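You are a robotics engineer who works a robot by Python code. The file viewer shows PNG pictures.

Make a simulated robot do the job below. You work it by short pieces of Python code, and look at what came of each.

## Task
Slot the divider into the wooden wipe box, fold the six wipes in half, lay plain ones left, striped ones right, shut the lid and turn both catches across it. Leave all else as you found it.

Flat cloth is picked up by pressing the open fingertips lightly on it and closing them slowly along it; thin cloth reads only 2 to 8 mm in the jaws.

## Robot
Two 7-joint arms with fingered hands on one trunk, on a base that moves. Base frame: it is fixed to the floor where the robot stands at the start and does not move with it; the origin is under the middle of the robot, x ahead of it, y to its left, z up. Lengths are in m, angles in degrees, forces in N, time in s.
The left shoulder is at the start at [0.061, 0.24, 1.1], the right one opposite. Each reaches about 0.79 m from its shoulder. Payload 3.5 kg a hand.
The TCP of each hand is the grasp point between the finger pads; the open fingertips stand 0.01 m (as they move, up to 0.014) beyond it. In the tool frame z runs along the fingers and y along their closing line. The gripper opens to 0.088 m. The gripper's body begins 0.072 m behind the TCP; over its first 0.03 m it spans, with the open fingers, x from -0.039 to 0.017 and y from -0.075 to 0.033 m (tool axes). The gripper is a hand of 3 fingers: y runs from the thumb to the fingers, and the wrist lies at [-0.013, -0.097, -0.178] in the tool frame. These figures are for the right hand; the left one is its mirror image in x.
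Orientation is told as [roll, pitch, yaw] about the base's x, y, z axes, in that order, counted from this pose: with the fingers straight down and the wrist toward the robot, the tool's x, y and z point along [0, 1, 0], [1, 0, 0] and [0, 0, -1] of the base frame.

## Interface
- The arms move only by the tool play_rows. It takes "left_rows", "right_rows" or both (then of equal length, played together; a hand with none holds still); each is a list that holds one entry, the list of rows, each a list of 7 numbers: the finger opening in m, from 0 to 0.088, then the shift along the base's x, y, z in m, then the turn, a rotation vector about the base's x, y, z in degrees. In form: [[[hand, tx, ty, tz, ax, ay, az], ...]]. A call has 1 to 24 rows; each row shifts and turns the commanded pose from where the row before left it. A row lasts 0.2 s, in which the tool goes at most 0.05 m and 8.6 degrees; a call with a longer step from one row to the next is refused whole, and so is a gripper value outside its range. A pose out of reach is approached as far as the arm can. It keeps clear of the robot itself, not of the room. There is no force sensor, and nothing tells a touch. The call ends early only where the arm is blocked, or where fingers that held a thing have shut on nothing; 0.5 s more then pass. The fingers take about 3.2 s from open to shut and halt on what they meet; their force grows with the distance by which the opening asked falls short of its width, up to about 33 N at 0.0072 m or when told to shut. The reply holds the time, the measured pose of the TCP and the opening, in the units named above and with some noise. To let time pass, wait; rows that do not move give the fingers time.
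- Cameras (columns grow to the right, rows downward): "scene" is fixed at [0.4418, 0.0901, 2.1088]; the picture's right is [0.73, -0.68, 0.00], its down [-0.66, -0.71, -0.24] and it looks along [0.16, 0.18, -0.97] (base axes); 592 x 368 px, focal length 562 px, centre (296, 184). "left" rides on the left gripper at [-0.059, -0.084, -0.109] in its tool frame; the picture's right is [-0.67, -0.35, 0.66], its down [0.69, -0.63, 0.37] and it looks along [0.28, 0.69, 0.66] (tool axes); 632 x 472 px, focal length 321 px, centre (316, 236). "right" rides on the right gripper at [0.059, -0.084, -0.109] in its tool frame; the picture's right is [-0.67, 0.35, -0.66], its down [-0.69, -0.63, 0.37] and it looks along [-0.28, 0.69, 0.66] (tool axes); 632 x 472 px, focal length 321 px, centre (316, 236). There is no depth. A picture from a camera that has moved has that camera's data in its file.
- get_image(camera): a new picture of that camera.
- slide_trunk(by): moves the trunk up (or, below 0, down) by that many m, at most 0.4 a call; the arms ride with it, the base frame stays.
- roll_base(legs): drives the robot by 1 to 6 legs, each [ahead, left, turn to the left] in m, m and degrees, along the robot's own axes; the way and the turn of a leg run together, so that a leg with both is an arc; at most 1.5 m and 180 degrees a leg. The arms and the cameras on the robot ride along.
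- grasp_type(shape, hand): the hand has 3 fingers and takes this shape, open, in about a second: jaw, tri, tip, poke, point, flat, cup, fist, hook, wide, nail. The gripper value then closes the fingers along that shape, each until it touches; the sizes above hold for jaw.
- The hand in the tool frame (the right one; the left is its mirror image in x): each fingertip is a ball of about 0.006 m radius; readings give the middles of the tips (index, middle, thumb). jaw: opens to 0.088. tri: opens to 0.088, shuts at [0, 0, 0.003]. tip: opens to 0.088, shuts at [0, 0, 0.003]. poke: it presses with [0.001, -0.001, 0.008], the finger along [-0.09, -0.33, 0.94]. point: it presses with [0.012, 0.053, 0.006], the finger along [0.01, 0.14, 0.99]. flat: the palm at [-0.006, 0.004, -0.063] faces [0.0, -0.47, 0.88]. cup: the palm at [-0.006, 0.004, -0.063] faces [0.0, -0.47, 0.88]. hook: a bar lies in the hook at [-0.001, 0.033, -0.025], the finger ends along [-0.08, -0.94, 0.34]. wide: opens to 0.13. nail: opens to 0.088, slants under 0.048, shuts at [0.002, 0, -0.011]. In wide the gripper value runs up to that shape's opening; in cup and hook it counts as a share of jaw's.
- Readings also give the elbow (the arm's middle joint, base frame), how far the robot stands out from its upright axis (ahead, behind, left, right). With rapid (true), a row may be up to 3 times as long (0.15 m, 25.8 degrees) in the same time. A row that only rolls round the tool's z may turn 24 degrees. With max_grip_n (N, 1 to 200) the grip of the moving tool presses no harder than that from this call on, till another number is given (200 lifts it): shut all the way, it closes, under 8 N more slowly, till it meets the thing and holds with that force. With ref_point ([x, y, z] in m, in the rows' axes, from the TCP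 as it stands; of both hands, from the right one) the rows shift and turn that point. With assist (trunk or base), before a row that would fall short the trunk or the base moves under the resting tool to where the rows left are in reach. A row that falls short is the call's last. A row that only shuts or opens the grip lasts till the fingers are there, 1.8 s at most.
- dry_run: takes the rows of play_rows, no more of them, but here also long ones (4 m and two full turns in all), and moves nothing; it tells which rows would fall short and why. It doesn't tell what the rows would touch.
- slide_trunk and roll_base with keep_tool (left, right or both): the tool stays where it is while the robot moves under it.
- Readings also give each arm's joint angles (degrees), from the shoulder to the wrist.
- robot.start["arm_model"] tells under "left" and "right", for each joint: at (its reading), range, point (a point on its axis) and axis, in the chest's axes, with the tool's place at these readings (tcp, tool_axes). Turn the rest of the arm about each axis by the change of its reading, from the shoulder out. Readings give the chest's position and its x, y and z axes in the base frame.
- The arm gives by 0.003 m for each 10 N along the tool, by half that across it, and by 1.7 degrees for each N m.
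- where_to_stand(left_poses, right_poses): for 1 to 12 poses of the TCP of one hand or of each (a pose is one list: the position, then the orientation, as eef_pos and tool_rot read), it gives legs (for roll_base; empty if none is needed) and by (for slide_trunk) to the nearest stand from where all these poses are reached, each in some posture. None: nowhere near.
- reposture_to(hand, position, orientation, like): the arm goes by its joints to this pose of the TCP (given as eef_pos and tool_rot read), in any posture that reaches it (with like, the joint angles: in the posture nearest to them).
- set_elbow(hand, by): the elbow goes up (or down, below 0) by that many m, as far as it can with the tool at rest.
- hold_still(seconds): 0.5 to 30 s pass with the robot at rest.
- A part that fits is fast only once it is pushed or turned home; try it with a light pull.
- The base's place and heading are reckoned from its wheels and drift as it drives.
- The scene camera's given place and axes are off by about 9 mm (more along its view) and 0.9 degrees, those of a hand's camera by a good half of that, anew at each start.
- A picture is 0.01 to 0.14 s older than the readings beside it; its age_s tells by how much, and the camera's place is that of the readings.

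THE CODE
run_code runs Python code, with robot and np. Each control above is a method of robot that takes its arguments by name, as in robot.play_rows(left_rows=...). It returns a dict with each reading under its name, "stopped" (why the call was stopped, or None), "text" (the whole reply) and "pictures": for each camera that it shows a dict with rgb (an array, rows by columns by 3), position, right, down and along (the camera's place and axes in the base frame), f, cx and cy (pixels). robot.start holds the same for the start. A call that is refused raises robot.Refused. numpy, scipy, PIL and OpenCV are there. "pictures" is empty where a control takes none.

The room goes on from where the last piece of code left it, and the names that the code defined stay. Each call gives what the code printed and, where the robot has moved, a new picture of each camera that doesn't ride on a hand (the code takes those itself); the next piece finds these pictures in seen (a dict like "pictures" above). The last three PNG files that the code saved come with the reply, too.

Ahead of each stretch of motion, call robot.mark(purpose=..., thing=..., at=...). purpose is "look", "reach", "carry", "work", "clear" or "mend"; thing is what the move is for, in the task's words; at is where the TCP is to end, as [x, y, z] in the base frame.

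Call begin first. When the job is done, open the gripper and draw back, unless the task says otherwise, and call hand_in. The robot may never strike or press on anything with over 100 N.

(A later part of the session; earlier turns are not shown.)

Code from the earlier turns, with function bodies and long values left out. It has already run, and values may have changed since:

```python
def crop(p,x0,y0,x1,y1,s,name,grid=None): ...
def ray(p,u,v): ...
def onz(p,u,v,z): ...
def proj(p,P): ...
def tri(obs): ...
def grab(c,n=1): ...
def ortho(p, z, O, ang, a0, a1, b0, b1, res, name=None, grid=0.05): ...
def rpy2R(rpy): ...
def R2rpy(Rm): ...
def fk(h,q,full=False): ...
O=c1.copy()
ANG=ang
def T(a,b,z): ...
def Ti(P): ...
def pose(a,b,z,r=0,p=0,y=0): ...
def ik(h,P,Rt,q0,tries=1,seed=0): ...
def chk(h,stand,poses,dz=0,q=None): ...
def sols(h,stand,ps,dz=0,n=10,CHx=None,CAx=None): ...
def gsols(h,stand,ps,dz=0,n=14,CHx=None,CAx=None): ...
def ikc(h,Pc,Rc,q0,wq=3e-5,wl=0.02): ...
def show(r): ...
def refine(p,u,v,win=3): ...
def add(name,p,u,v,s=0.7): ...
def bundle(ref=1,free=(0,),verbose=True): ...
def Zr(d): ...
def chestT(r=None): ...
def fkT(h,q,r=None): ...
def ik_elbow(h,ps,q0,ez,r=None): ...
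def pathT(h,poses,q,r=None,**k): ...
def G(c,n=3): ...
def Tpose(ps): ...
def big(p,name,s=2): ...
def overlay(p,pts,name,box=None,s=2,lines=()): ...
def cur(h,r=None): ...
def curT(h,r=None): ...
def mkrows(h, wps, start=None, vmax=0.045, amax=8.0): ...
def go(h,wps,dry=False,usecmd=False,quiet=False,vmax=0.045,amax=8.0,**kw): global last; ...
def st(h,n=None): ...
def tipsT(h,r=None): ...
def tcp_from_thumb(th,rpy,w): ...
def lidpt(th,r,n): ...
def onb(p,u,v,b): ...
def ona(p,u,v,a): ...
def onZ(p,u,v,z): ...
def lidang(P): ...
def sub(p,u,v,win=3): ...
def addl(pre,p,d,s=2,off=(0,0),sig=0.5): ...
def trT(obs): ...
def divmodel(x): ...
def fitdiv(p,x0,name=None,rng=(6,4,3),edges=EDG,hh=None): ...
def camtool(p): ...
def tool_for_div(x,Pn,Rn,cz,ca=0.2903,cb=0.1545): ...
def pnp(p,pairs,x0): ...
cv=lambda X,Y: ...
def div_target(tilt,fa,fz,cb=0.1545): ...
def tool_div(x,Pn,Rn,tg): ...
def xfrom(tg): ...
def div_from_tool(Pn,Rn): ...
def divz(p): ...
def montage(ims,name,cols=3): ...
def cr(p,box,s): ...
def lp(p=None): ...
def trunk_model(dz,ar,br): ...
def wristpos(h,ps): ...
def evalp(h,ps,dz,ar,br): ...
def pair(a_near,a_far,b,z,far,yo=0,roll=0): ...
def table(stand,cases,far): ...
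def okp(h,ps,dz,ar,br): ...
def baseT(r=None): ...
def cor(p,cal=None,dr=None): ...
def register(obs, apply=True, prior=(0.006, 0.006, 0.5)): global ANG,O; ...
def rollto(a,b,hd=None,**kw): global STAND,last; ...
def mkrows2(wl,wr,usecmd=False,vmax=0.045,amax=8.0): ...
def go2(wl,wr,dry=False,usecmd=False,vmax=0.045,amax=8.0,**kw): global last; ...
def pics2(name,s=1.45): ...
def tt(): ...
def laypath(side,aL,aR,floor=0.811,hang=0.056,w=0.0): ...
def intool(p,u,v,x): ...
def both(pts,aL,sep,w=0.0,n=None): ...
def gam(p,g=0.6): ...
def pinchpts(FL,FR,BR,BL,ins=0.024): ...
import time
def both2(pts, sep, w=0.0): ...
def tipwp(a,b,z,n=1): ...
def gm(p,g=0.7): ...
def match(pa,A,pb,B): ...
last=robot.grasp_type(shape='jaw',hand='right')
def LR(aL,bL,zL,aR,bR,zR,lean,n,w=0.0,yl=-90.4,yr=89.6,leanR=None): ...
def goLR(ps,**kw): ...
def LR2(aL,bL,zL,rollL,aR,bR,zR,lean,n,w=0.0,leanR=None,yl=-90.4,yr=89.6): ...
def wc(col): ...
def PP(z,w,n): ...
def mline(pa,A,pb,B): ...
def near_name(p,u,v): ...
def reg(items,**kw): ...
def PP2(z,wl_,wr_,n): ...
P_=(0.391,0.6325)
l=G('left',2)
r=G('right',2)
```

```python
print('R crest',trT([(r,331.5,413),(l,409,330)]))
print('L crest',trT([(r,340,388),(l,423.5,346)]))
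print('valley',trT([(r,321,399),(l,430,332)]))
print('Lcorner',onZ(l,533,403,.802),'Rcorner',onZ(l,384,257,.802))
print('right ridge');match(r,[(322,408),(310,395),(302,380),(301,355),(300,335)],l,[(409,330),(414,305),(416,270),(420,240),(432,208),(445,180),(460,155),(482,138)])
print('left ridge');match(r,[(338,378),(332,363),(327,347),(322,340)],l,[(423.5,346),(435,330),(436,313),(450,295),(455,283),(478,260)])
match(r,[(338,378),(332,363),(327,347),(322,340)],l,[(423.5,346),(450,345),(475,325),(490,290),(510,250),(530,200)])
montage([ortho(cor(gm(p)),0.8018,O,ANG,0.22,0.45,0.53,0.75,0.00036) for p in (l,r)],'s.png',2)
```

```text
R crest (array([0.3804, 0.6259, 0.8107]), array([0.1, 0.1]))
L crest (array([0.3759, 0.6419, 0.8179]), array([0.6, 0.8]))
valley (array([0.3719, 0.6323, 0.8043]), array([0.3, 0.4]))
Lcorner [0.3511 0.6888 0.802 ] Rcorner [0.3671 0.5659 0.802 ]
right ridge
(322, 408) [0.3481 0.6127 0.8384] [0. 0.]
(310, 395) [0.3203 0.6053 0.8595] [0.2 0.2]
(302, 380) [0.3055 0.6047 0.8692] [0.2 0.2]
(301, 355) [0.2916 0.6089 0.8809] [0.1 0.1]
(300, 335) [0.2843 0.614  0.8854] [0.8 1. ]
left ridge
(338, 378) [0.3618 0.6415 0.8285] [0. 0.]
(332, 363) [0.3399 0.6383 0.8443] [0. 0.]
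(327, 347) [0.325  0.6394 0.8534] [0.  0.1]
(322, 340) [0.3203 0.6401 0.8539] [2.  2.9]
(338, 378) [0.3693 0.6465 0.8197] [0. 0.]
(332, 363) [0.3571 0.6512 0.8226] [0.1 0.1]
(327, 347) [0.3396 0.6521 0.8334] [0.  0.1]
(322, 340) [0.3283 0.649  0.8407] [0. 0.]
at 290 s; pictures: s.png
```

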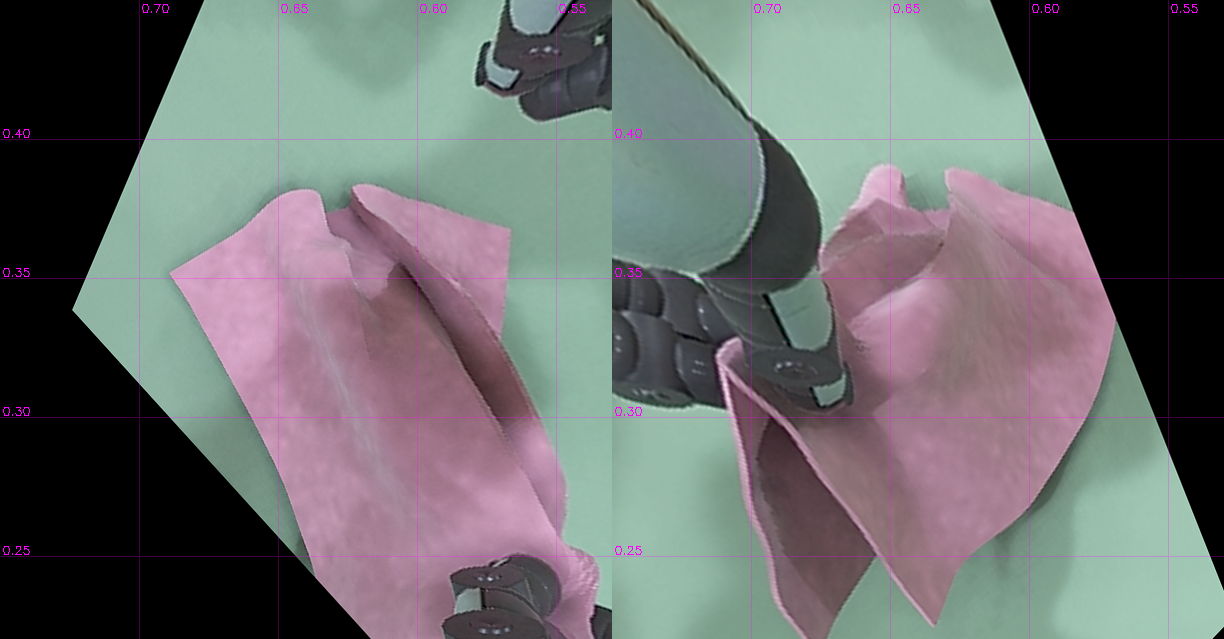

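```python
robot.mark(purpose='mend',thing='pink plain wipe',at=list(T(0.352,0.629,0.826)))
w=[(0.385,0.629,0.86,0,4,-88,0.04,4),(0.372,0.629,0.835,0,8,-86,0.046,3),(0.352,0.628,0.8255,0,8,-86,0.046,2)]
d=go('left',w,dry=True)
if 'short' not in d['text']:
    go('left',w,max_grip_n=11);tt()
    l=G('left',3);r=G('right',3)
    montage([cr(gm(l),(200,0,632,472),1.8),cr(gm(r),(100,0,532,472),1.8)],'now.png',2)
```

```text
9 every row is in reach
left fingertips at the last pose, as now bent (base frame): [[0.735, 0.729, 0.82], [0.746, 0.739, 0.822], [0.737, 0.737, 0.823]]
left rows 9 t 293.2 stop None pose [  0.3535   0.6285   0.8248  -0.2      8.1    -85.9857] w 0.0446 q [67.2, 37.1, -38.3, 61.9, 113.1, -97.5, -29.6] elbow [0.092 0.808 1.002] chest z 1.111
  tips left [[0.3503, 0.6, 0.8179], [0.3646, 0.6011, 0.8177], [0.352, 0.6572, 0.8272]]
  tips right [[0.2668, 0.6292, 0.8938], [0.2761, 0.6264, 0.8911], [0.2676, 0.6157, 0.8938]]
at 293 s; pictures: scene, now.png
```

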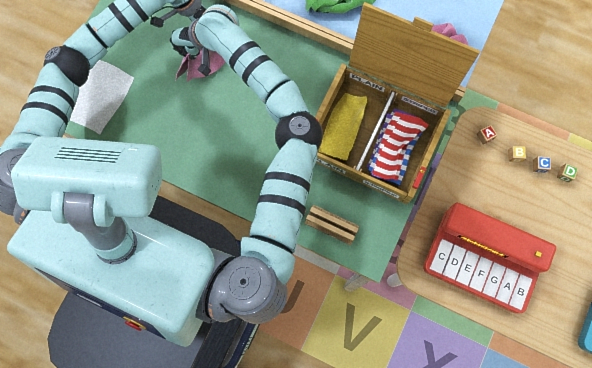

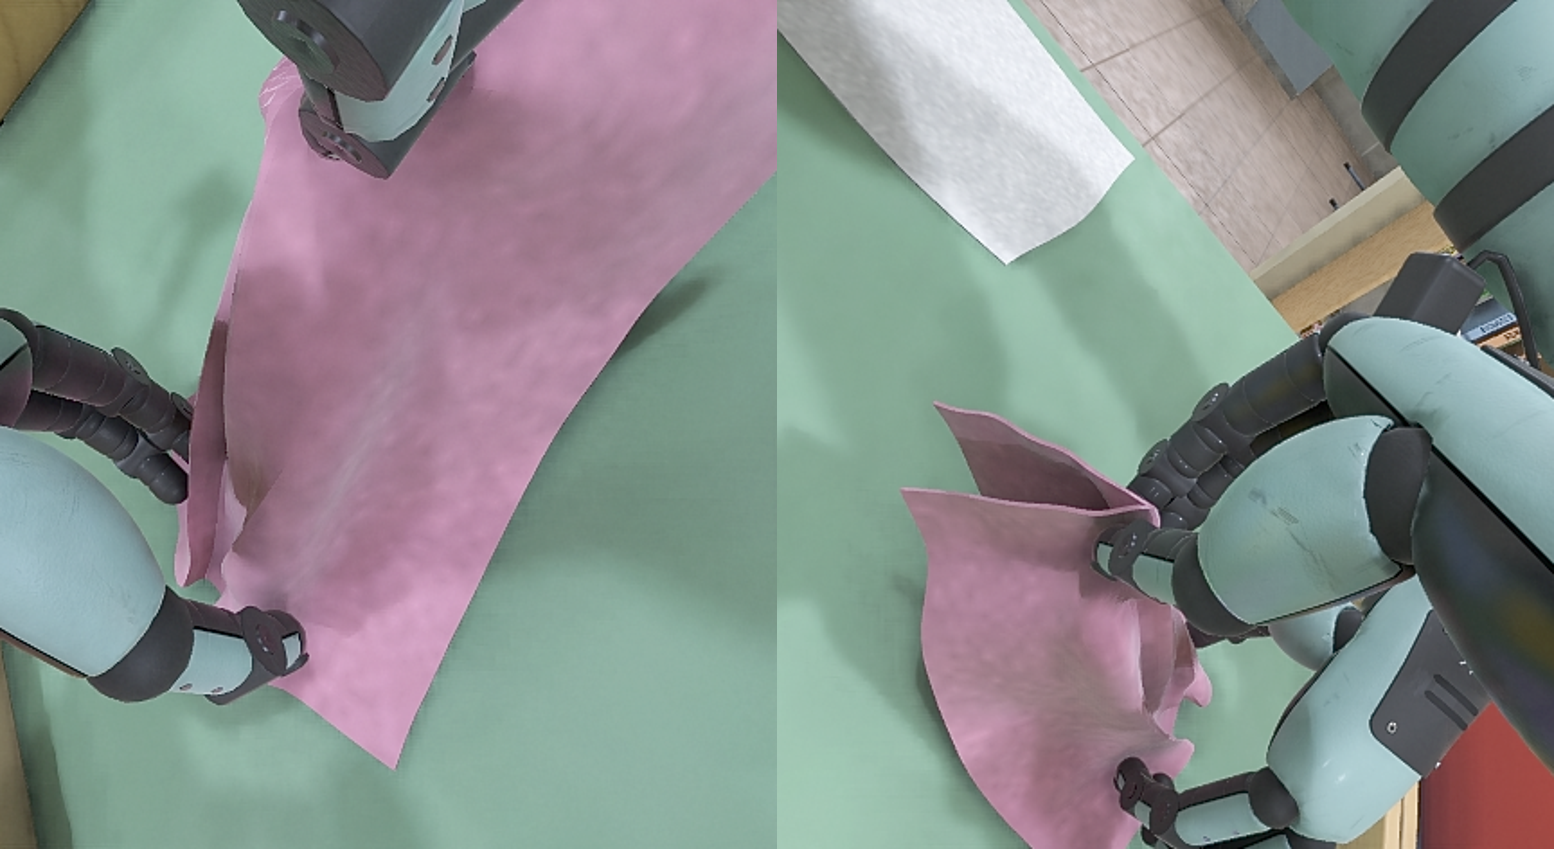

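```python
print(curT('left'),curT('right'))
pics2('x.png')
```

```text
[  0.3535   0.6285   0.8248  -0.2      8.1    -85.9857] [ 0.2702  0.6232  0.8955 -0.1     0.2    89.3143]
at 293 s; pictures: x.png
```

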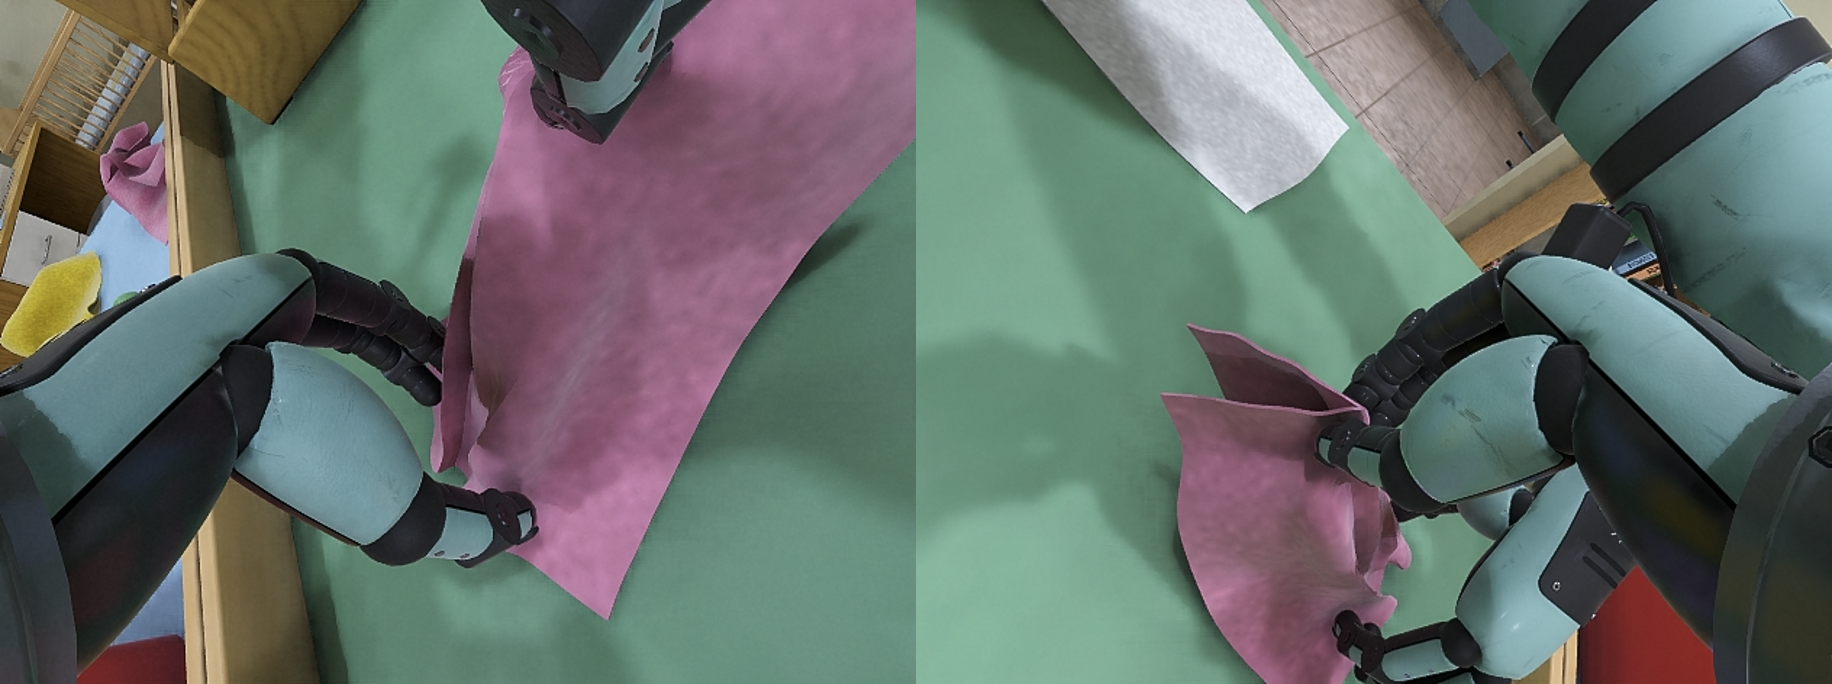

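```python
robot.mark(purpose='mend',thing='pink wipe: pinch the far end again',at=list(T(0.3535,0.6285,0.8248)))
go('left',[(0.3535,0.6285,0.8248,0,8,-86,0.0,1)],max_grip_n=20)
print(last['text'][:600])
l,r=pics2('x.png')
```

```text
left rows 1 t 293.8 stop None pose [  0.3534   0.6287   0.825   -0.1      8.1    -85.9857] w 0.0359 q [67.2, 37.2, -38.3, 61.9, 113.1, -97.5, -29.6] elbow [0.092 0.808 1.002] chest z 1.111
time_s: 293.8
left_eef_pos: [0.7376, 0.7359, 0.825]
left_tool_rot: [-0.1, 8.1, -64.0]
left_gripper_width: 0.0359
left_shape: jaw
left_fingertips: [[-0.0048, 0.0227, 0.0033], [0.0084, 0.0231, 0.0023], [-0.0003, -0.0227, 0.0018]]
left_joint angles: [67.2, 37.2, -38.3, 61.9, 113.1, -97.5, -29.6]
left_elbow: [0.428, 0.804, 1.002]
right_eef_pos: [0.6624, 0.6996, 0.8955]
right_tool_rot: [-0.1, 0.2, 111.3]
right_gripper_width: 0.0038
right_shape: jaw
right_fingertips: [[0.0035, 0.006, 0.0017], [-0.0058, 0.0033, 0.0044], [0.0025, -0.0075, 0.0017]]
right_joint angles: [96.0, 14.8, -73.1, 61.5, 119.1, -
at 294 s; pictures: scene, x.png
```

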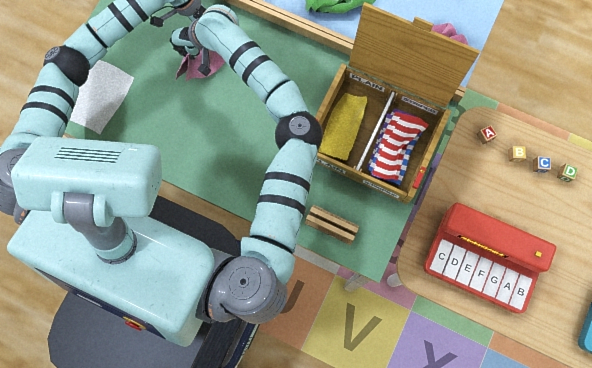

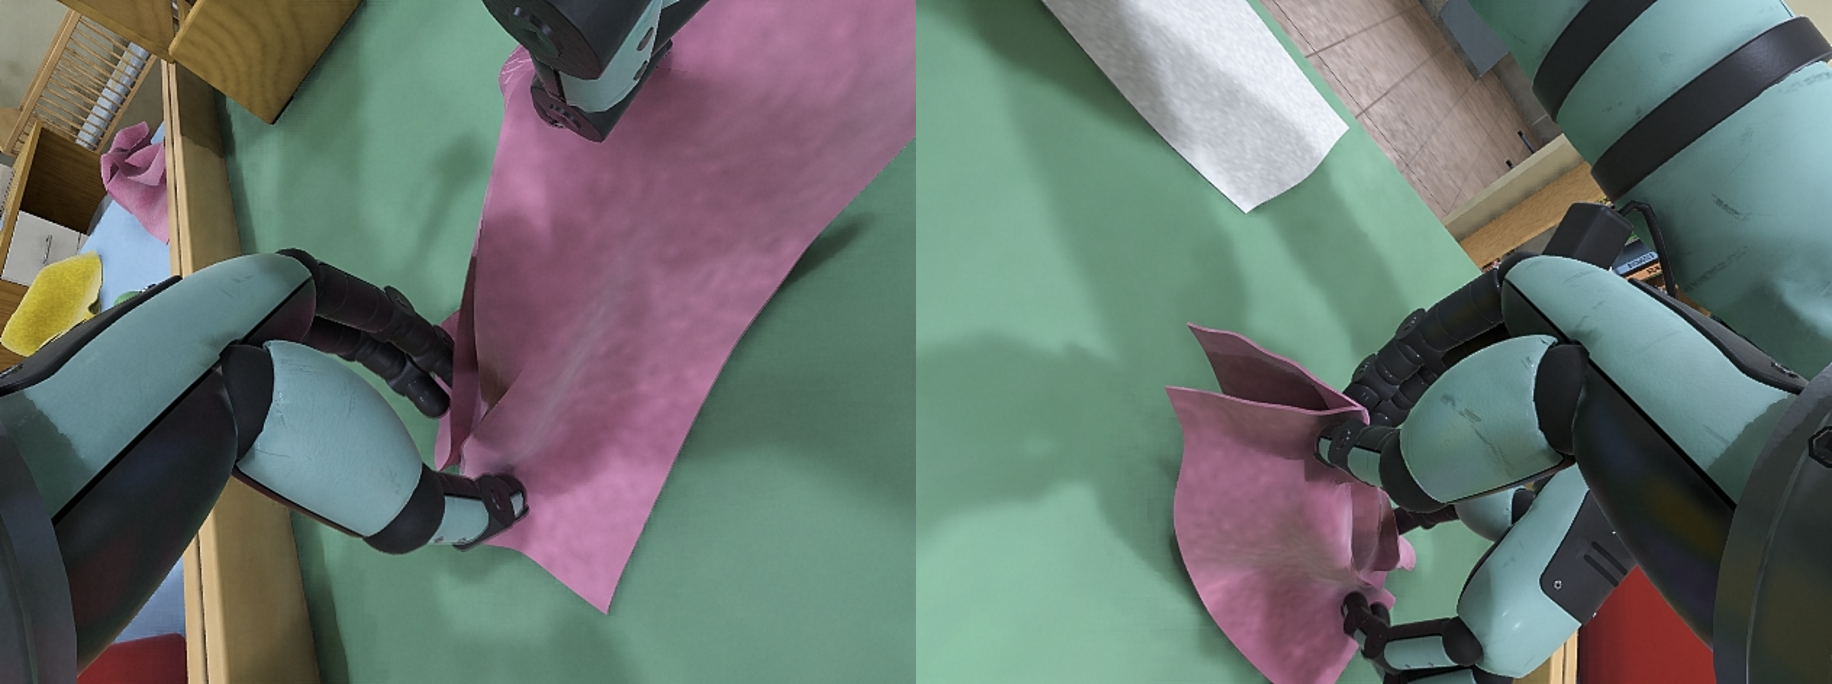

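```python
go('left',[(0.3535,0.6285,0.8248,0,8,-86,0.0,5)],usecmd=True)
print(last['left_fingertips'])
l,r=pics2('x.png')
```

```text
left rows 5 t 297.3 stop None pose [  0.3533   0.6287   0.8251  -0.1      8.1    -85.9857] w 0.0 q [67.2, 37.2, -38.3, 62.0, 113.1, -97.5, -29.6] elbow [0.092 0.808 1.002] chest z 1.111
[[-0.0045, 0.0038, 0.0043], [0.0105, -0.0004, 0.004], [-0.0003, -0.0043, 0.0046]]
at 297 s; pictures: scene, x.png
```

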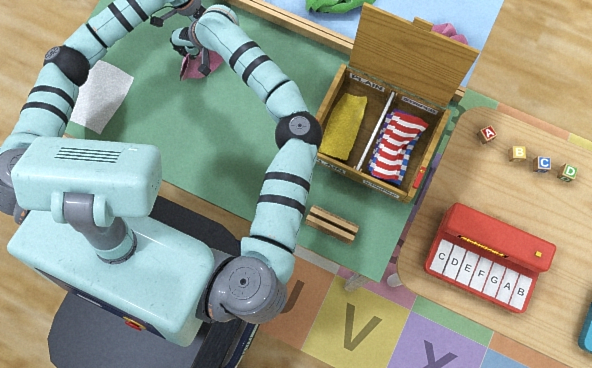

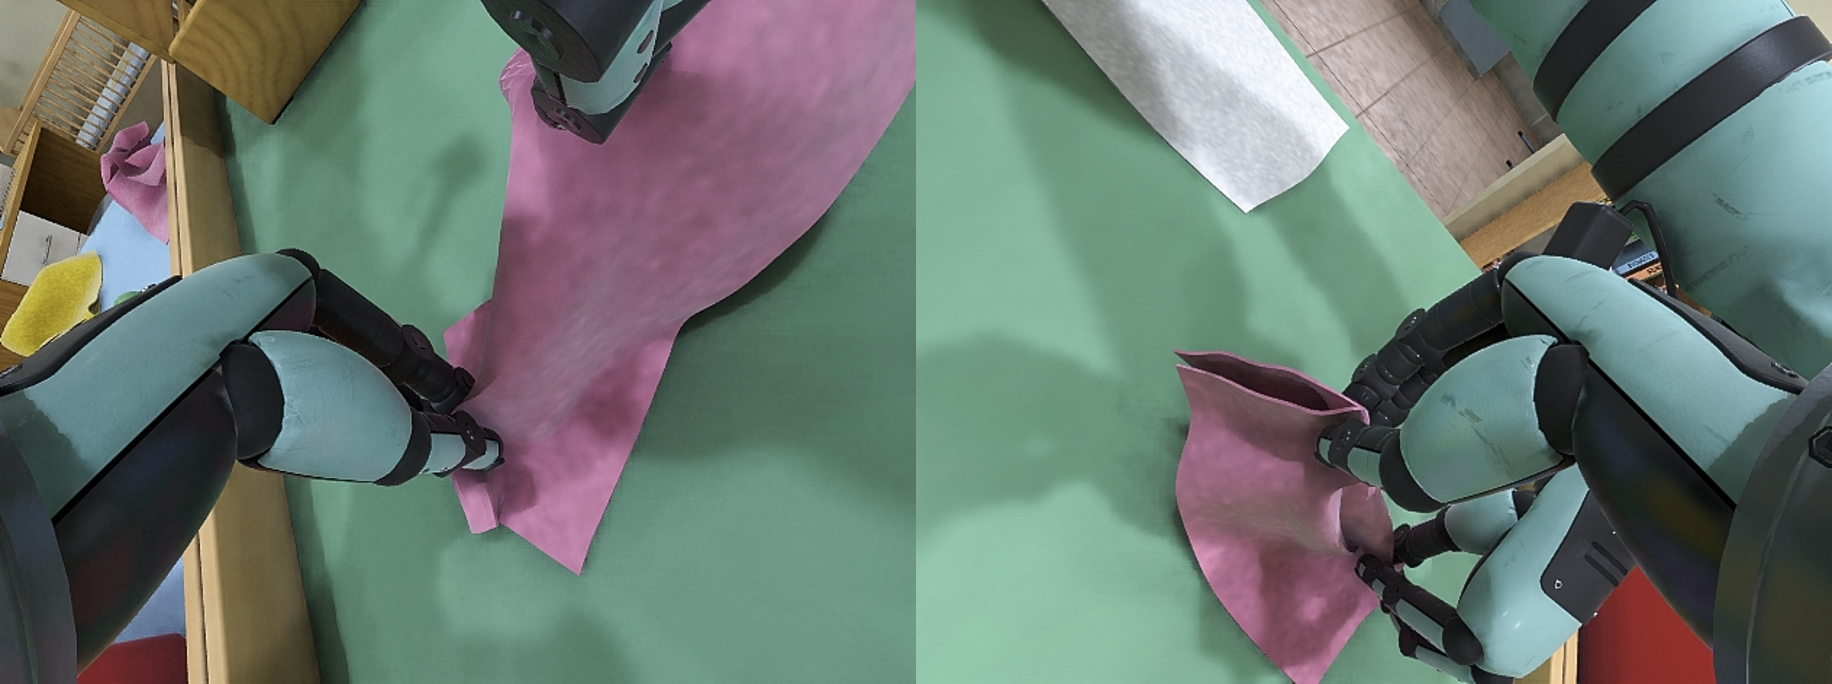

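```python
montage([cr(gm(l,0.7),(250,190,430,410),4),cr(gm(r,0.7),(220,290,440,472),4)],'x.png',2)
```

```text
Traceback (most recent call last):
  File "code168", line 1, in <module>
    montage([cr(gm(l,0.7),(250,190,430,410),4),cr(gm(r,0.7),(220,290,440,472),4)],'x.png',2)
    ~~~~~~~^^^^^^^^^^^^^^^^^^^^^^^^^^^^^^^^^^^^^^^^^^^^^^^^^^^^^^^^^^^^^^^^^^^^^^^^^^^^^^^^^
  File "code48", line 9, in montage
    for i,im in enumerate(ims): M[i//cols*h:i//cols*h+h,i%cols*w:i%cols*w+w]=im
                                ~^^^^^^^^^^^^^^^^^^^^^^^^^^^^^^^^^^^^^^^^^^^
ValueError: could not broadcast input array from shape (728,880,3) into shape (880,720,3)
at 297 s; pictures: none, as the robot has not moved
```

```python
montage([cr(gm(l,0.7),(230,190,440,400),4),cr(gm(r,0.7),(220,262,430,472),4)],'x.png',2)
```

```text
at 297 s; pictures: x.png
```

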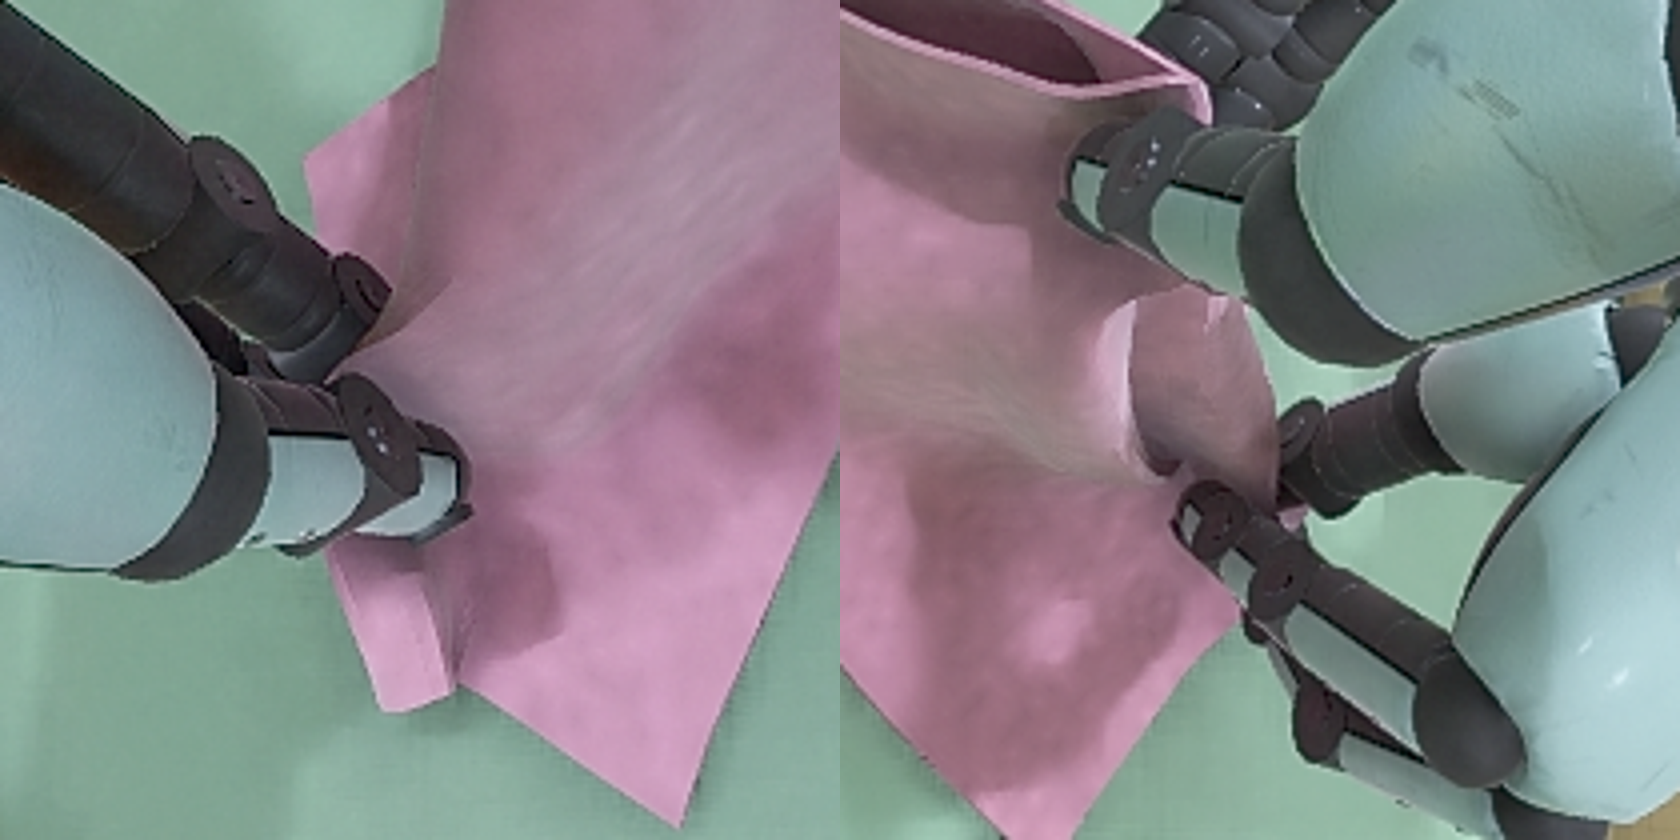

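```python
robot.mark(purpose='carry',thing='pink wipe: lift by its middle line',at=list(T(0.379,0.625,0.8955)))
wps=[(0.362,0.628,0.838,0,6.5,-87,0,2),(0.371,0.627,0.856,0,4.5,-88,0,2),(0.377,0.626,0.876,0,2,-89,0,2),(0.379,0.625,0.8955,0,0,-90,0,2)]
d=go('left',wps,dry=True,usecmd=True)
```

```text
8 every row is in reach
left fingertips at the last pose, as now bent (base frame): [[0.759, 0.736, 0.891], [0.772, 0.746, 0.891], [0.761, 0.746, 0.891]]
at 297 s; pictures: scene
```

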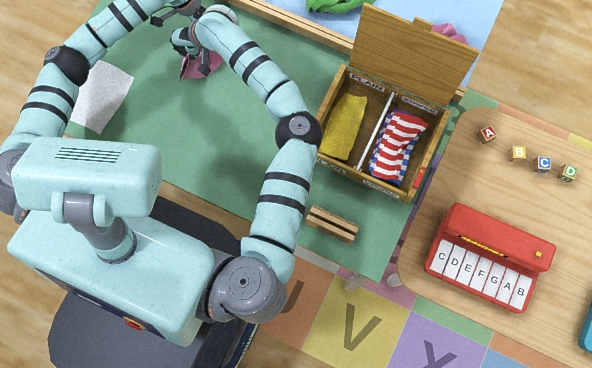

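```python
go('left',wps,usecmd=True)
print(last['left_fingertips'])
l,r=pics2('x.png')
```

```text
left rows 8 t 299.3 stop None pose [  0.3787   0.6254   0.8952   0.2     -0.2    -90.0857] w 0.0 q [75.0, 36.1, -33.4, 51.1, 124.5, -105.8, -35.0] elbow [0.11  0.792 1.038] chest z 1.111
[[-0.0049, 0.0042, 0.0041], [0.0105, -0.0004, 0.004], [-0.0003, -0.0043, 0.0046]]
at 300 s; pictures: scene, x.png
```

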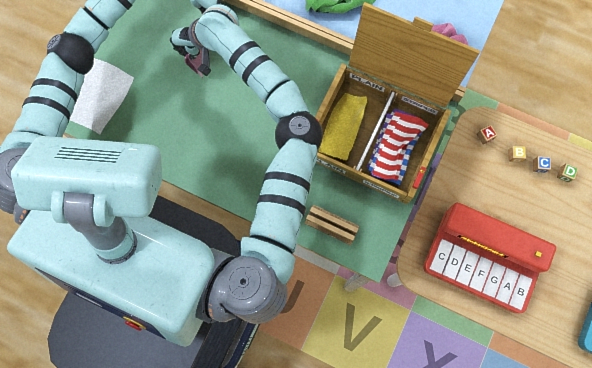

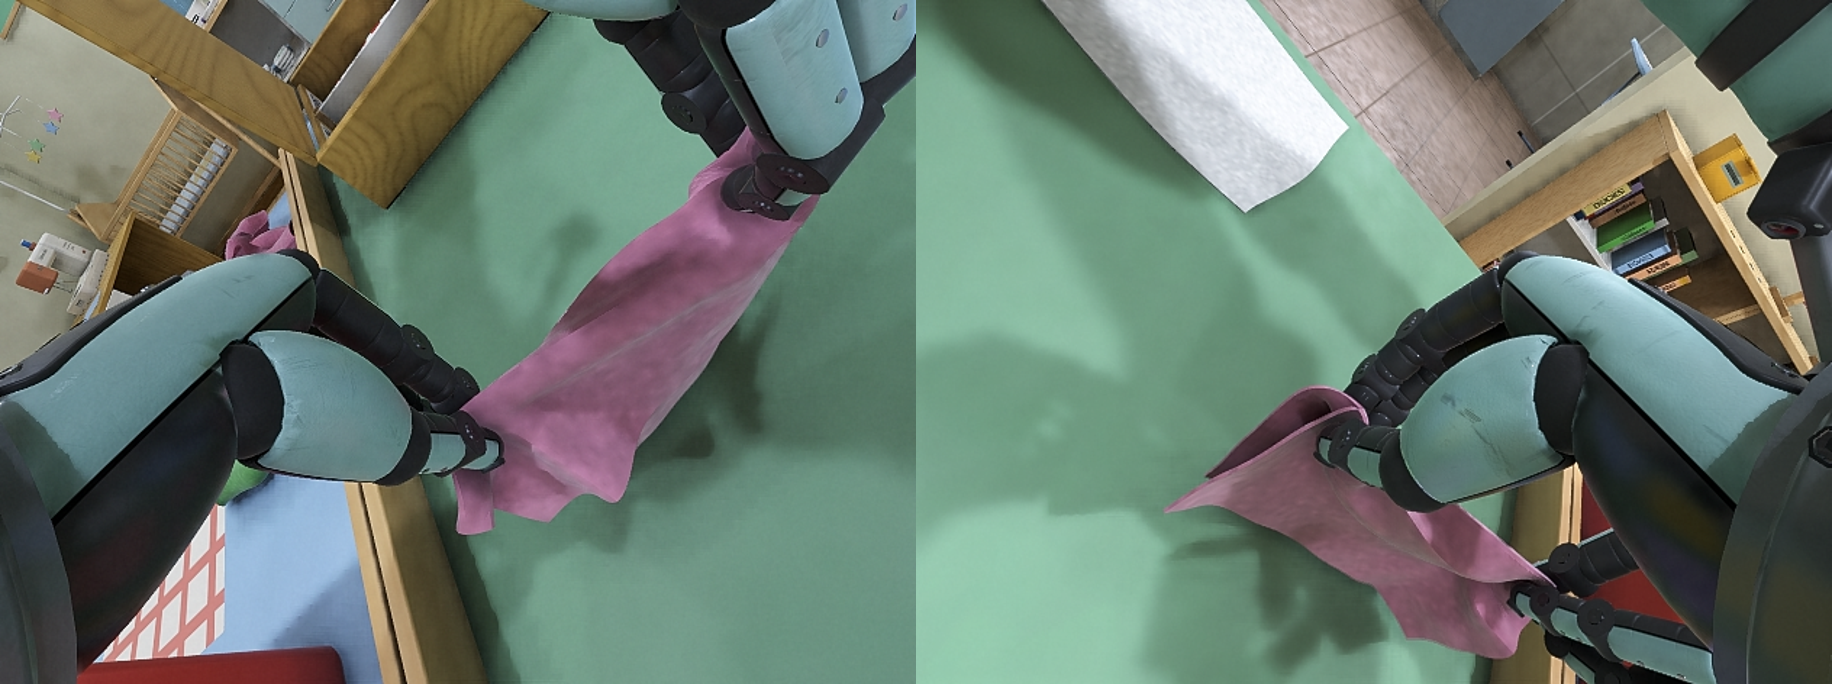

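```python
crop(gm(l,0.8),280,70,600,390,3,'a.png',True)
crop(gm(r,0.8),150,220,470,472,3,'b.png',True)
crop(seen['scene'],150,10,250,110,8,'c.png',True)
```

```text
at 300 s; pictures: a.png, b.png, c.png
```

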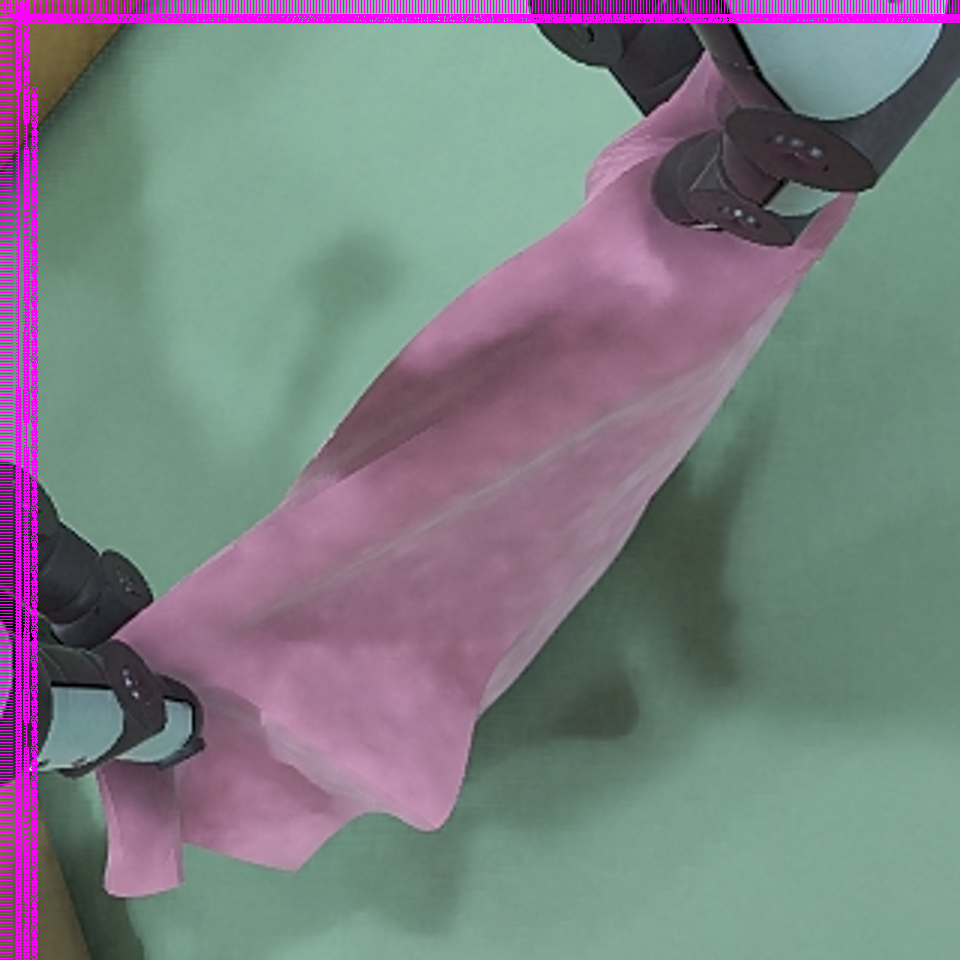

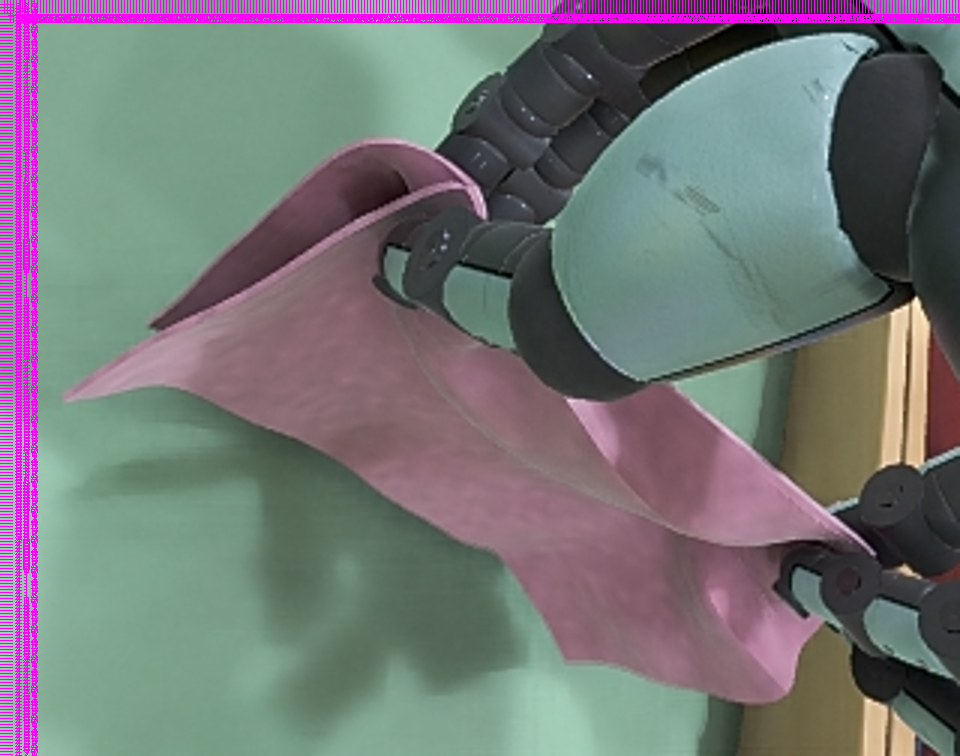

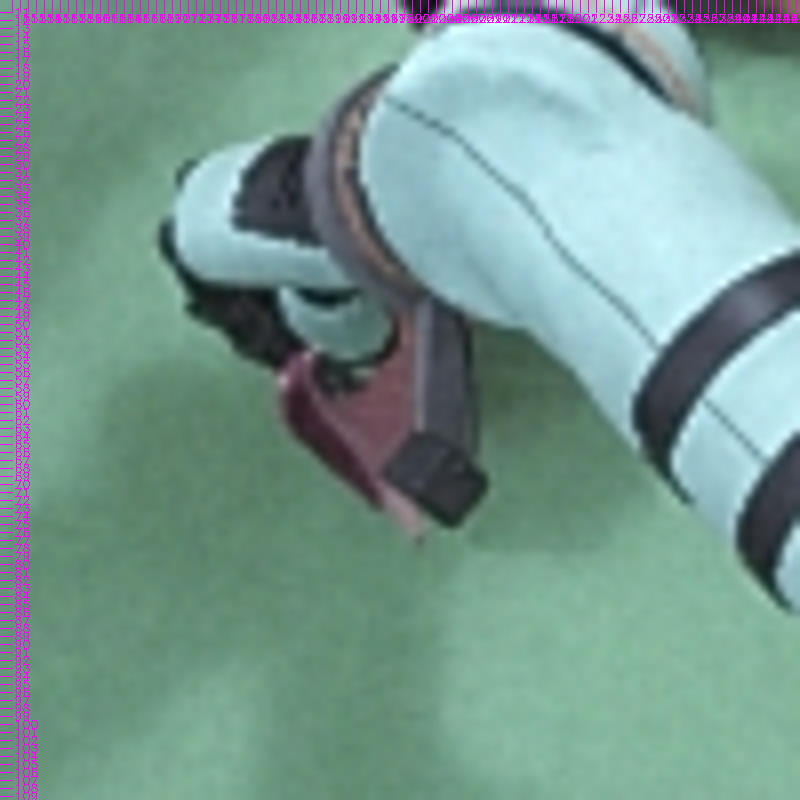

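```python
def onB(p,u,v,b):
    q=cor(p);d=q['along']+q['right']*(u-q['cx'])/q['f']+q['down']*(v-q['cy'])/q['f']
    P0=Ti(q['position']);P1=Ti(q['position']+d);D=P1-P0
    return P0+D*(b-P0[1])/D[1]
L_=[(800,285),(650,500),(480,715),(435,830),(295,870),(185,843),(105,890)]
for x,y in L_:
    print('L',(x,y),[np.round(onB(l,280+x/3,70+y/3,b)[[0,2]],3) for b in (0.615,0.625,0.635,0.645)])
R_=[(65,400),(150,327),(170,385),(330,460),(497,553),(565,660),(770,703),(820,625)]
for x,y in R_:
    print('R',(x,y),[np.round(onB(r,150+x/3,220+y/3,b)[[0,2]],3) for b in (0.605,0.615,0.625,0.635)])
print(Ti(l['position']),Ti(r['position']))
sc=seen['scene']
print(trT([(r,150+65/3,220+400/3),(sc,150+420/8,10+542/8)]),trT([(r,150+150/3,220+327/3),(sc,150+380/8,10+508/8)]))
```

```text
L (800, 285) [array([0.263, 0.836]), array([0.269, 0.854]), array([0.275, 0.872]), array([0.281, 0.889])]
L (650, 500) [array([0.302, 0.811]), array([0.304, 0.831]), array([0.306, 0.852]), array([0.307, 0.872])]
L (480, 715) [array([0.36 , 0.782]), array([0.355, 0.805]), array([0.351, 0.829]), array([0.347, 0.852])]
L (435, 830) [array([0.396, 0.742]), array([0.388, 0.77 ]), array([0.38 , 0.797]), array([0.372, 0.825])]
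L (295, 870) [array([0.422, 0.778]), array([0.411, 0.802]), array([0.4  , 0.826]), array([0.39, 0.85])]
L (185, 843) [array([0.421, 0.825]), array([0.41 , 0.844]), array([0.4  , 0.863]), array([0.389, 0.882])]
L (105, 890) [array([0.441, 0.832]), array([0.428, 0.85 ]), array([0.415, 0.869]), array([0.402, 0.887])]
R (65, 400) [array([0.262, 0.781]), array([0.27 , 0.746]), array([0.278, 0.711]), array([0.286, 0.676])]
R (150, 327) [array([0.253, 0.842]), array([0.26 , 0.816]), array([0.266, 0.79 ]), array([0.273, 0.764])]
R (170, 385) [array([0.267, 0.825]), array([0.276, 0.797]), array([0.284, 0.769]), array([0.293, 0.74 ])]
R (330, 460) [array([0.296, 0.843]), array([0.309, 0.817]), array([0.322, 0.791]), array([0.335, 0.766])]
R (497, 553) [array([0.33 , 0.855]), array([0.348, 0.832]), array([0.366, 0.808]), array([0.385, 0.784])]
R (565, 660) [array([0.374, 0.833]), array([0.399, 0.806]), array([0.424, 0.779]), array([0.449, 0.752])]
R (770, 703) [array([0.386, 0.877]), array([0.413, 0.857]), array([0.44 , 0.837]), array([0.467, 0.816])]
R (820, 625) [array([0.354, 0.909]), array([0.376, 0.893]), array([0.399, 0.878]), array([0.421, 0.862])]
[0.32   0.7099 1.0043] [0.2102 0.5407 1.0048]
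Traceback (most recent call last):
  File "code173", line 13, in <module>
    print(trT([(r,150+65/3,220+400/3),(sc,150+420/8,10+542/8)]),trT([(r,150+150/3,220+327/3),(sc,150+380/8,10+508/8)]))
          ~~~^^^^^^^^^^^^^^^^^^^^^^^^^^^^^^^^^^^^^^^^^^^^^^^^^^
  File "code26", line 3, in trT
    X,e=tri([(cor(p),u,v) for p,u,v in obs]);return Ti(X),np.round([np.linalg.norm(x) for x in e],1)
              ~~~^^^
  File "code56", line 8, in cor
    stn=p['stand'] if p['cam']!='scene' else 1
                      ~^^^^^^^
KeyError: 'cam'
at 300 s; pictures: none, as the robot has not moved
```

```python
sc=G('scene',4)
print(trT([(r,150+65/3,220+400/3),(sc,150+420/8,10+542/8)]),trT([(r,150+150/3,220+327/3),(sc,150+380/8,10+508/8)]))
print(trT([(r,150+565/3,220+660/3),(l,280+435/3,70+830/3)]))
print(trT([(r,150+565/3,220+660/3),(l,280+295/3,70+870/3)]))
print(trT([(r,150+770/3,220+703/3),(l,280+295/3,70+870/3)]))
print(trT([(r,150+770/3,220+703/3),(l,280+105/3,70+890/3)]))
print(trT([(r,150+497/3,220+553/3),(l,280+480/3,70+715/3)]))
```

```text
(array([0.2516, 0.5944, 0.8234]), array([3.3, 0.7])) (array([0.2648, 0.6227, 0.7955]), array([0.3, 0.1]))
(array([0.3911, 0.6244, 0.7977]), array([21. , 22.7]))
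(array([0.4154, 0.6207, 0.7897]), array([1.7, 1.7]))
(array([0.4077, 0.6277, 0.8432]), array([30.8, 31.7]))
(array([0.4321, 0.6216, 0.8434]), array([1.1, 1. ]))
(array([0.3579, 0.6249, 0.8125]), array([7. , 8.2]))
at 300 s; pictures: none, as the robot has not moved
```

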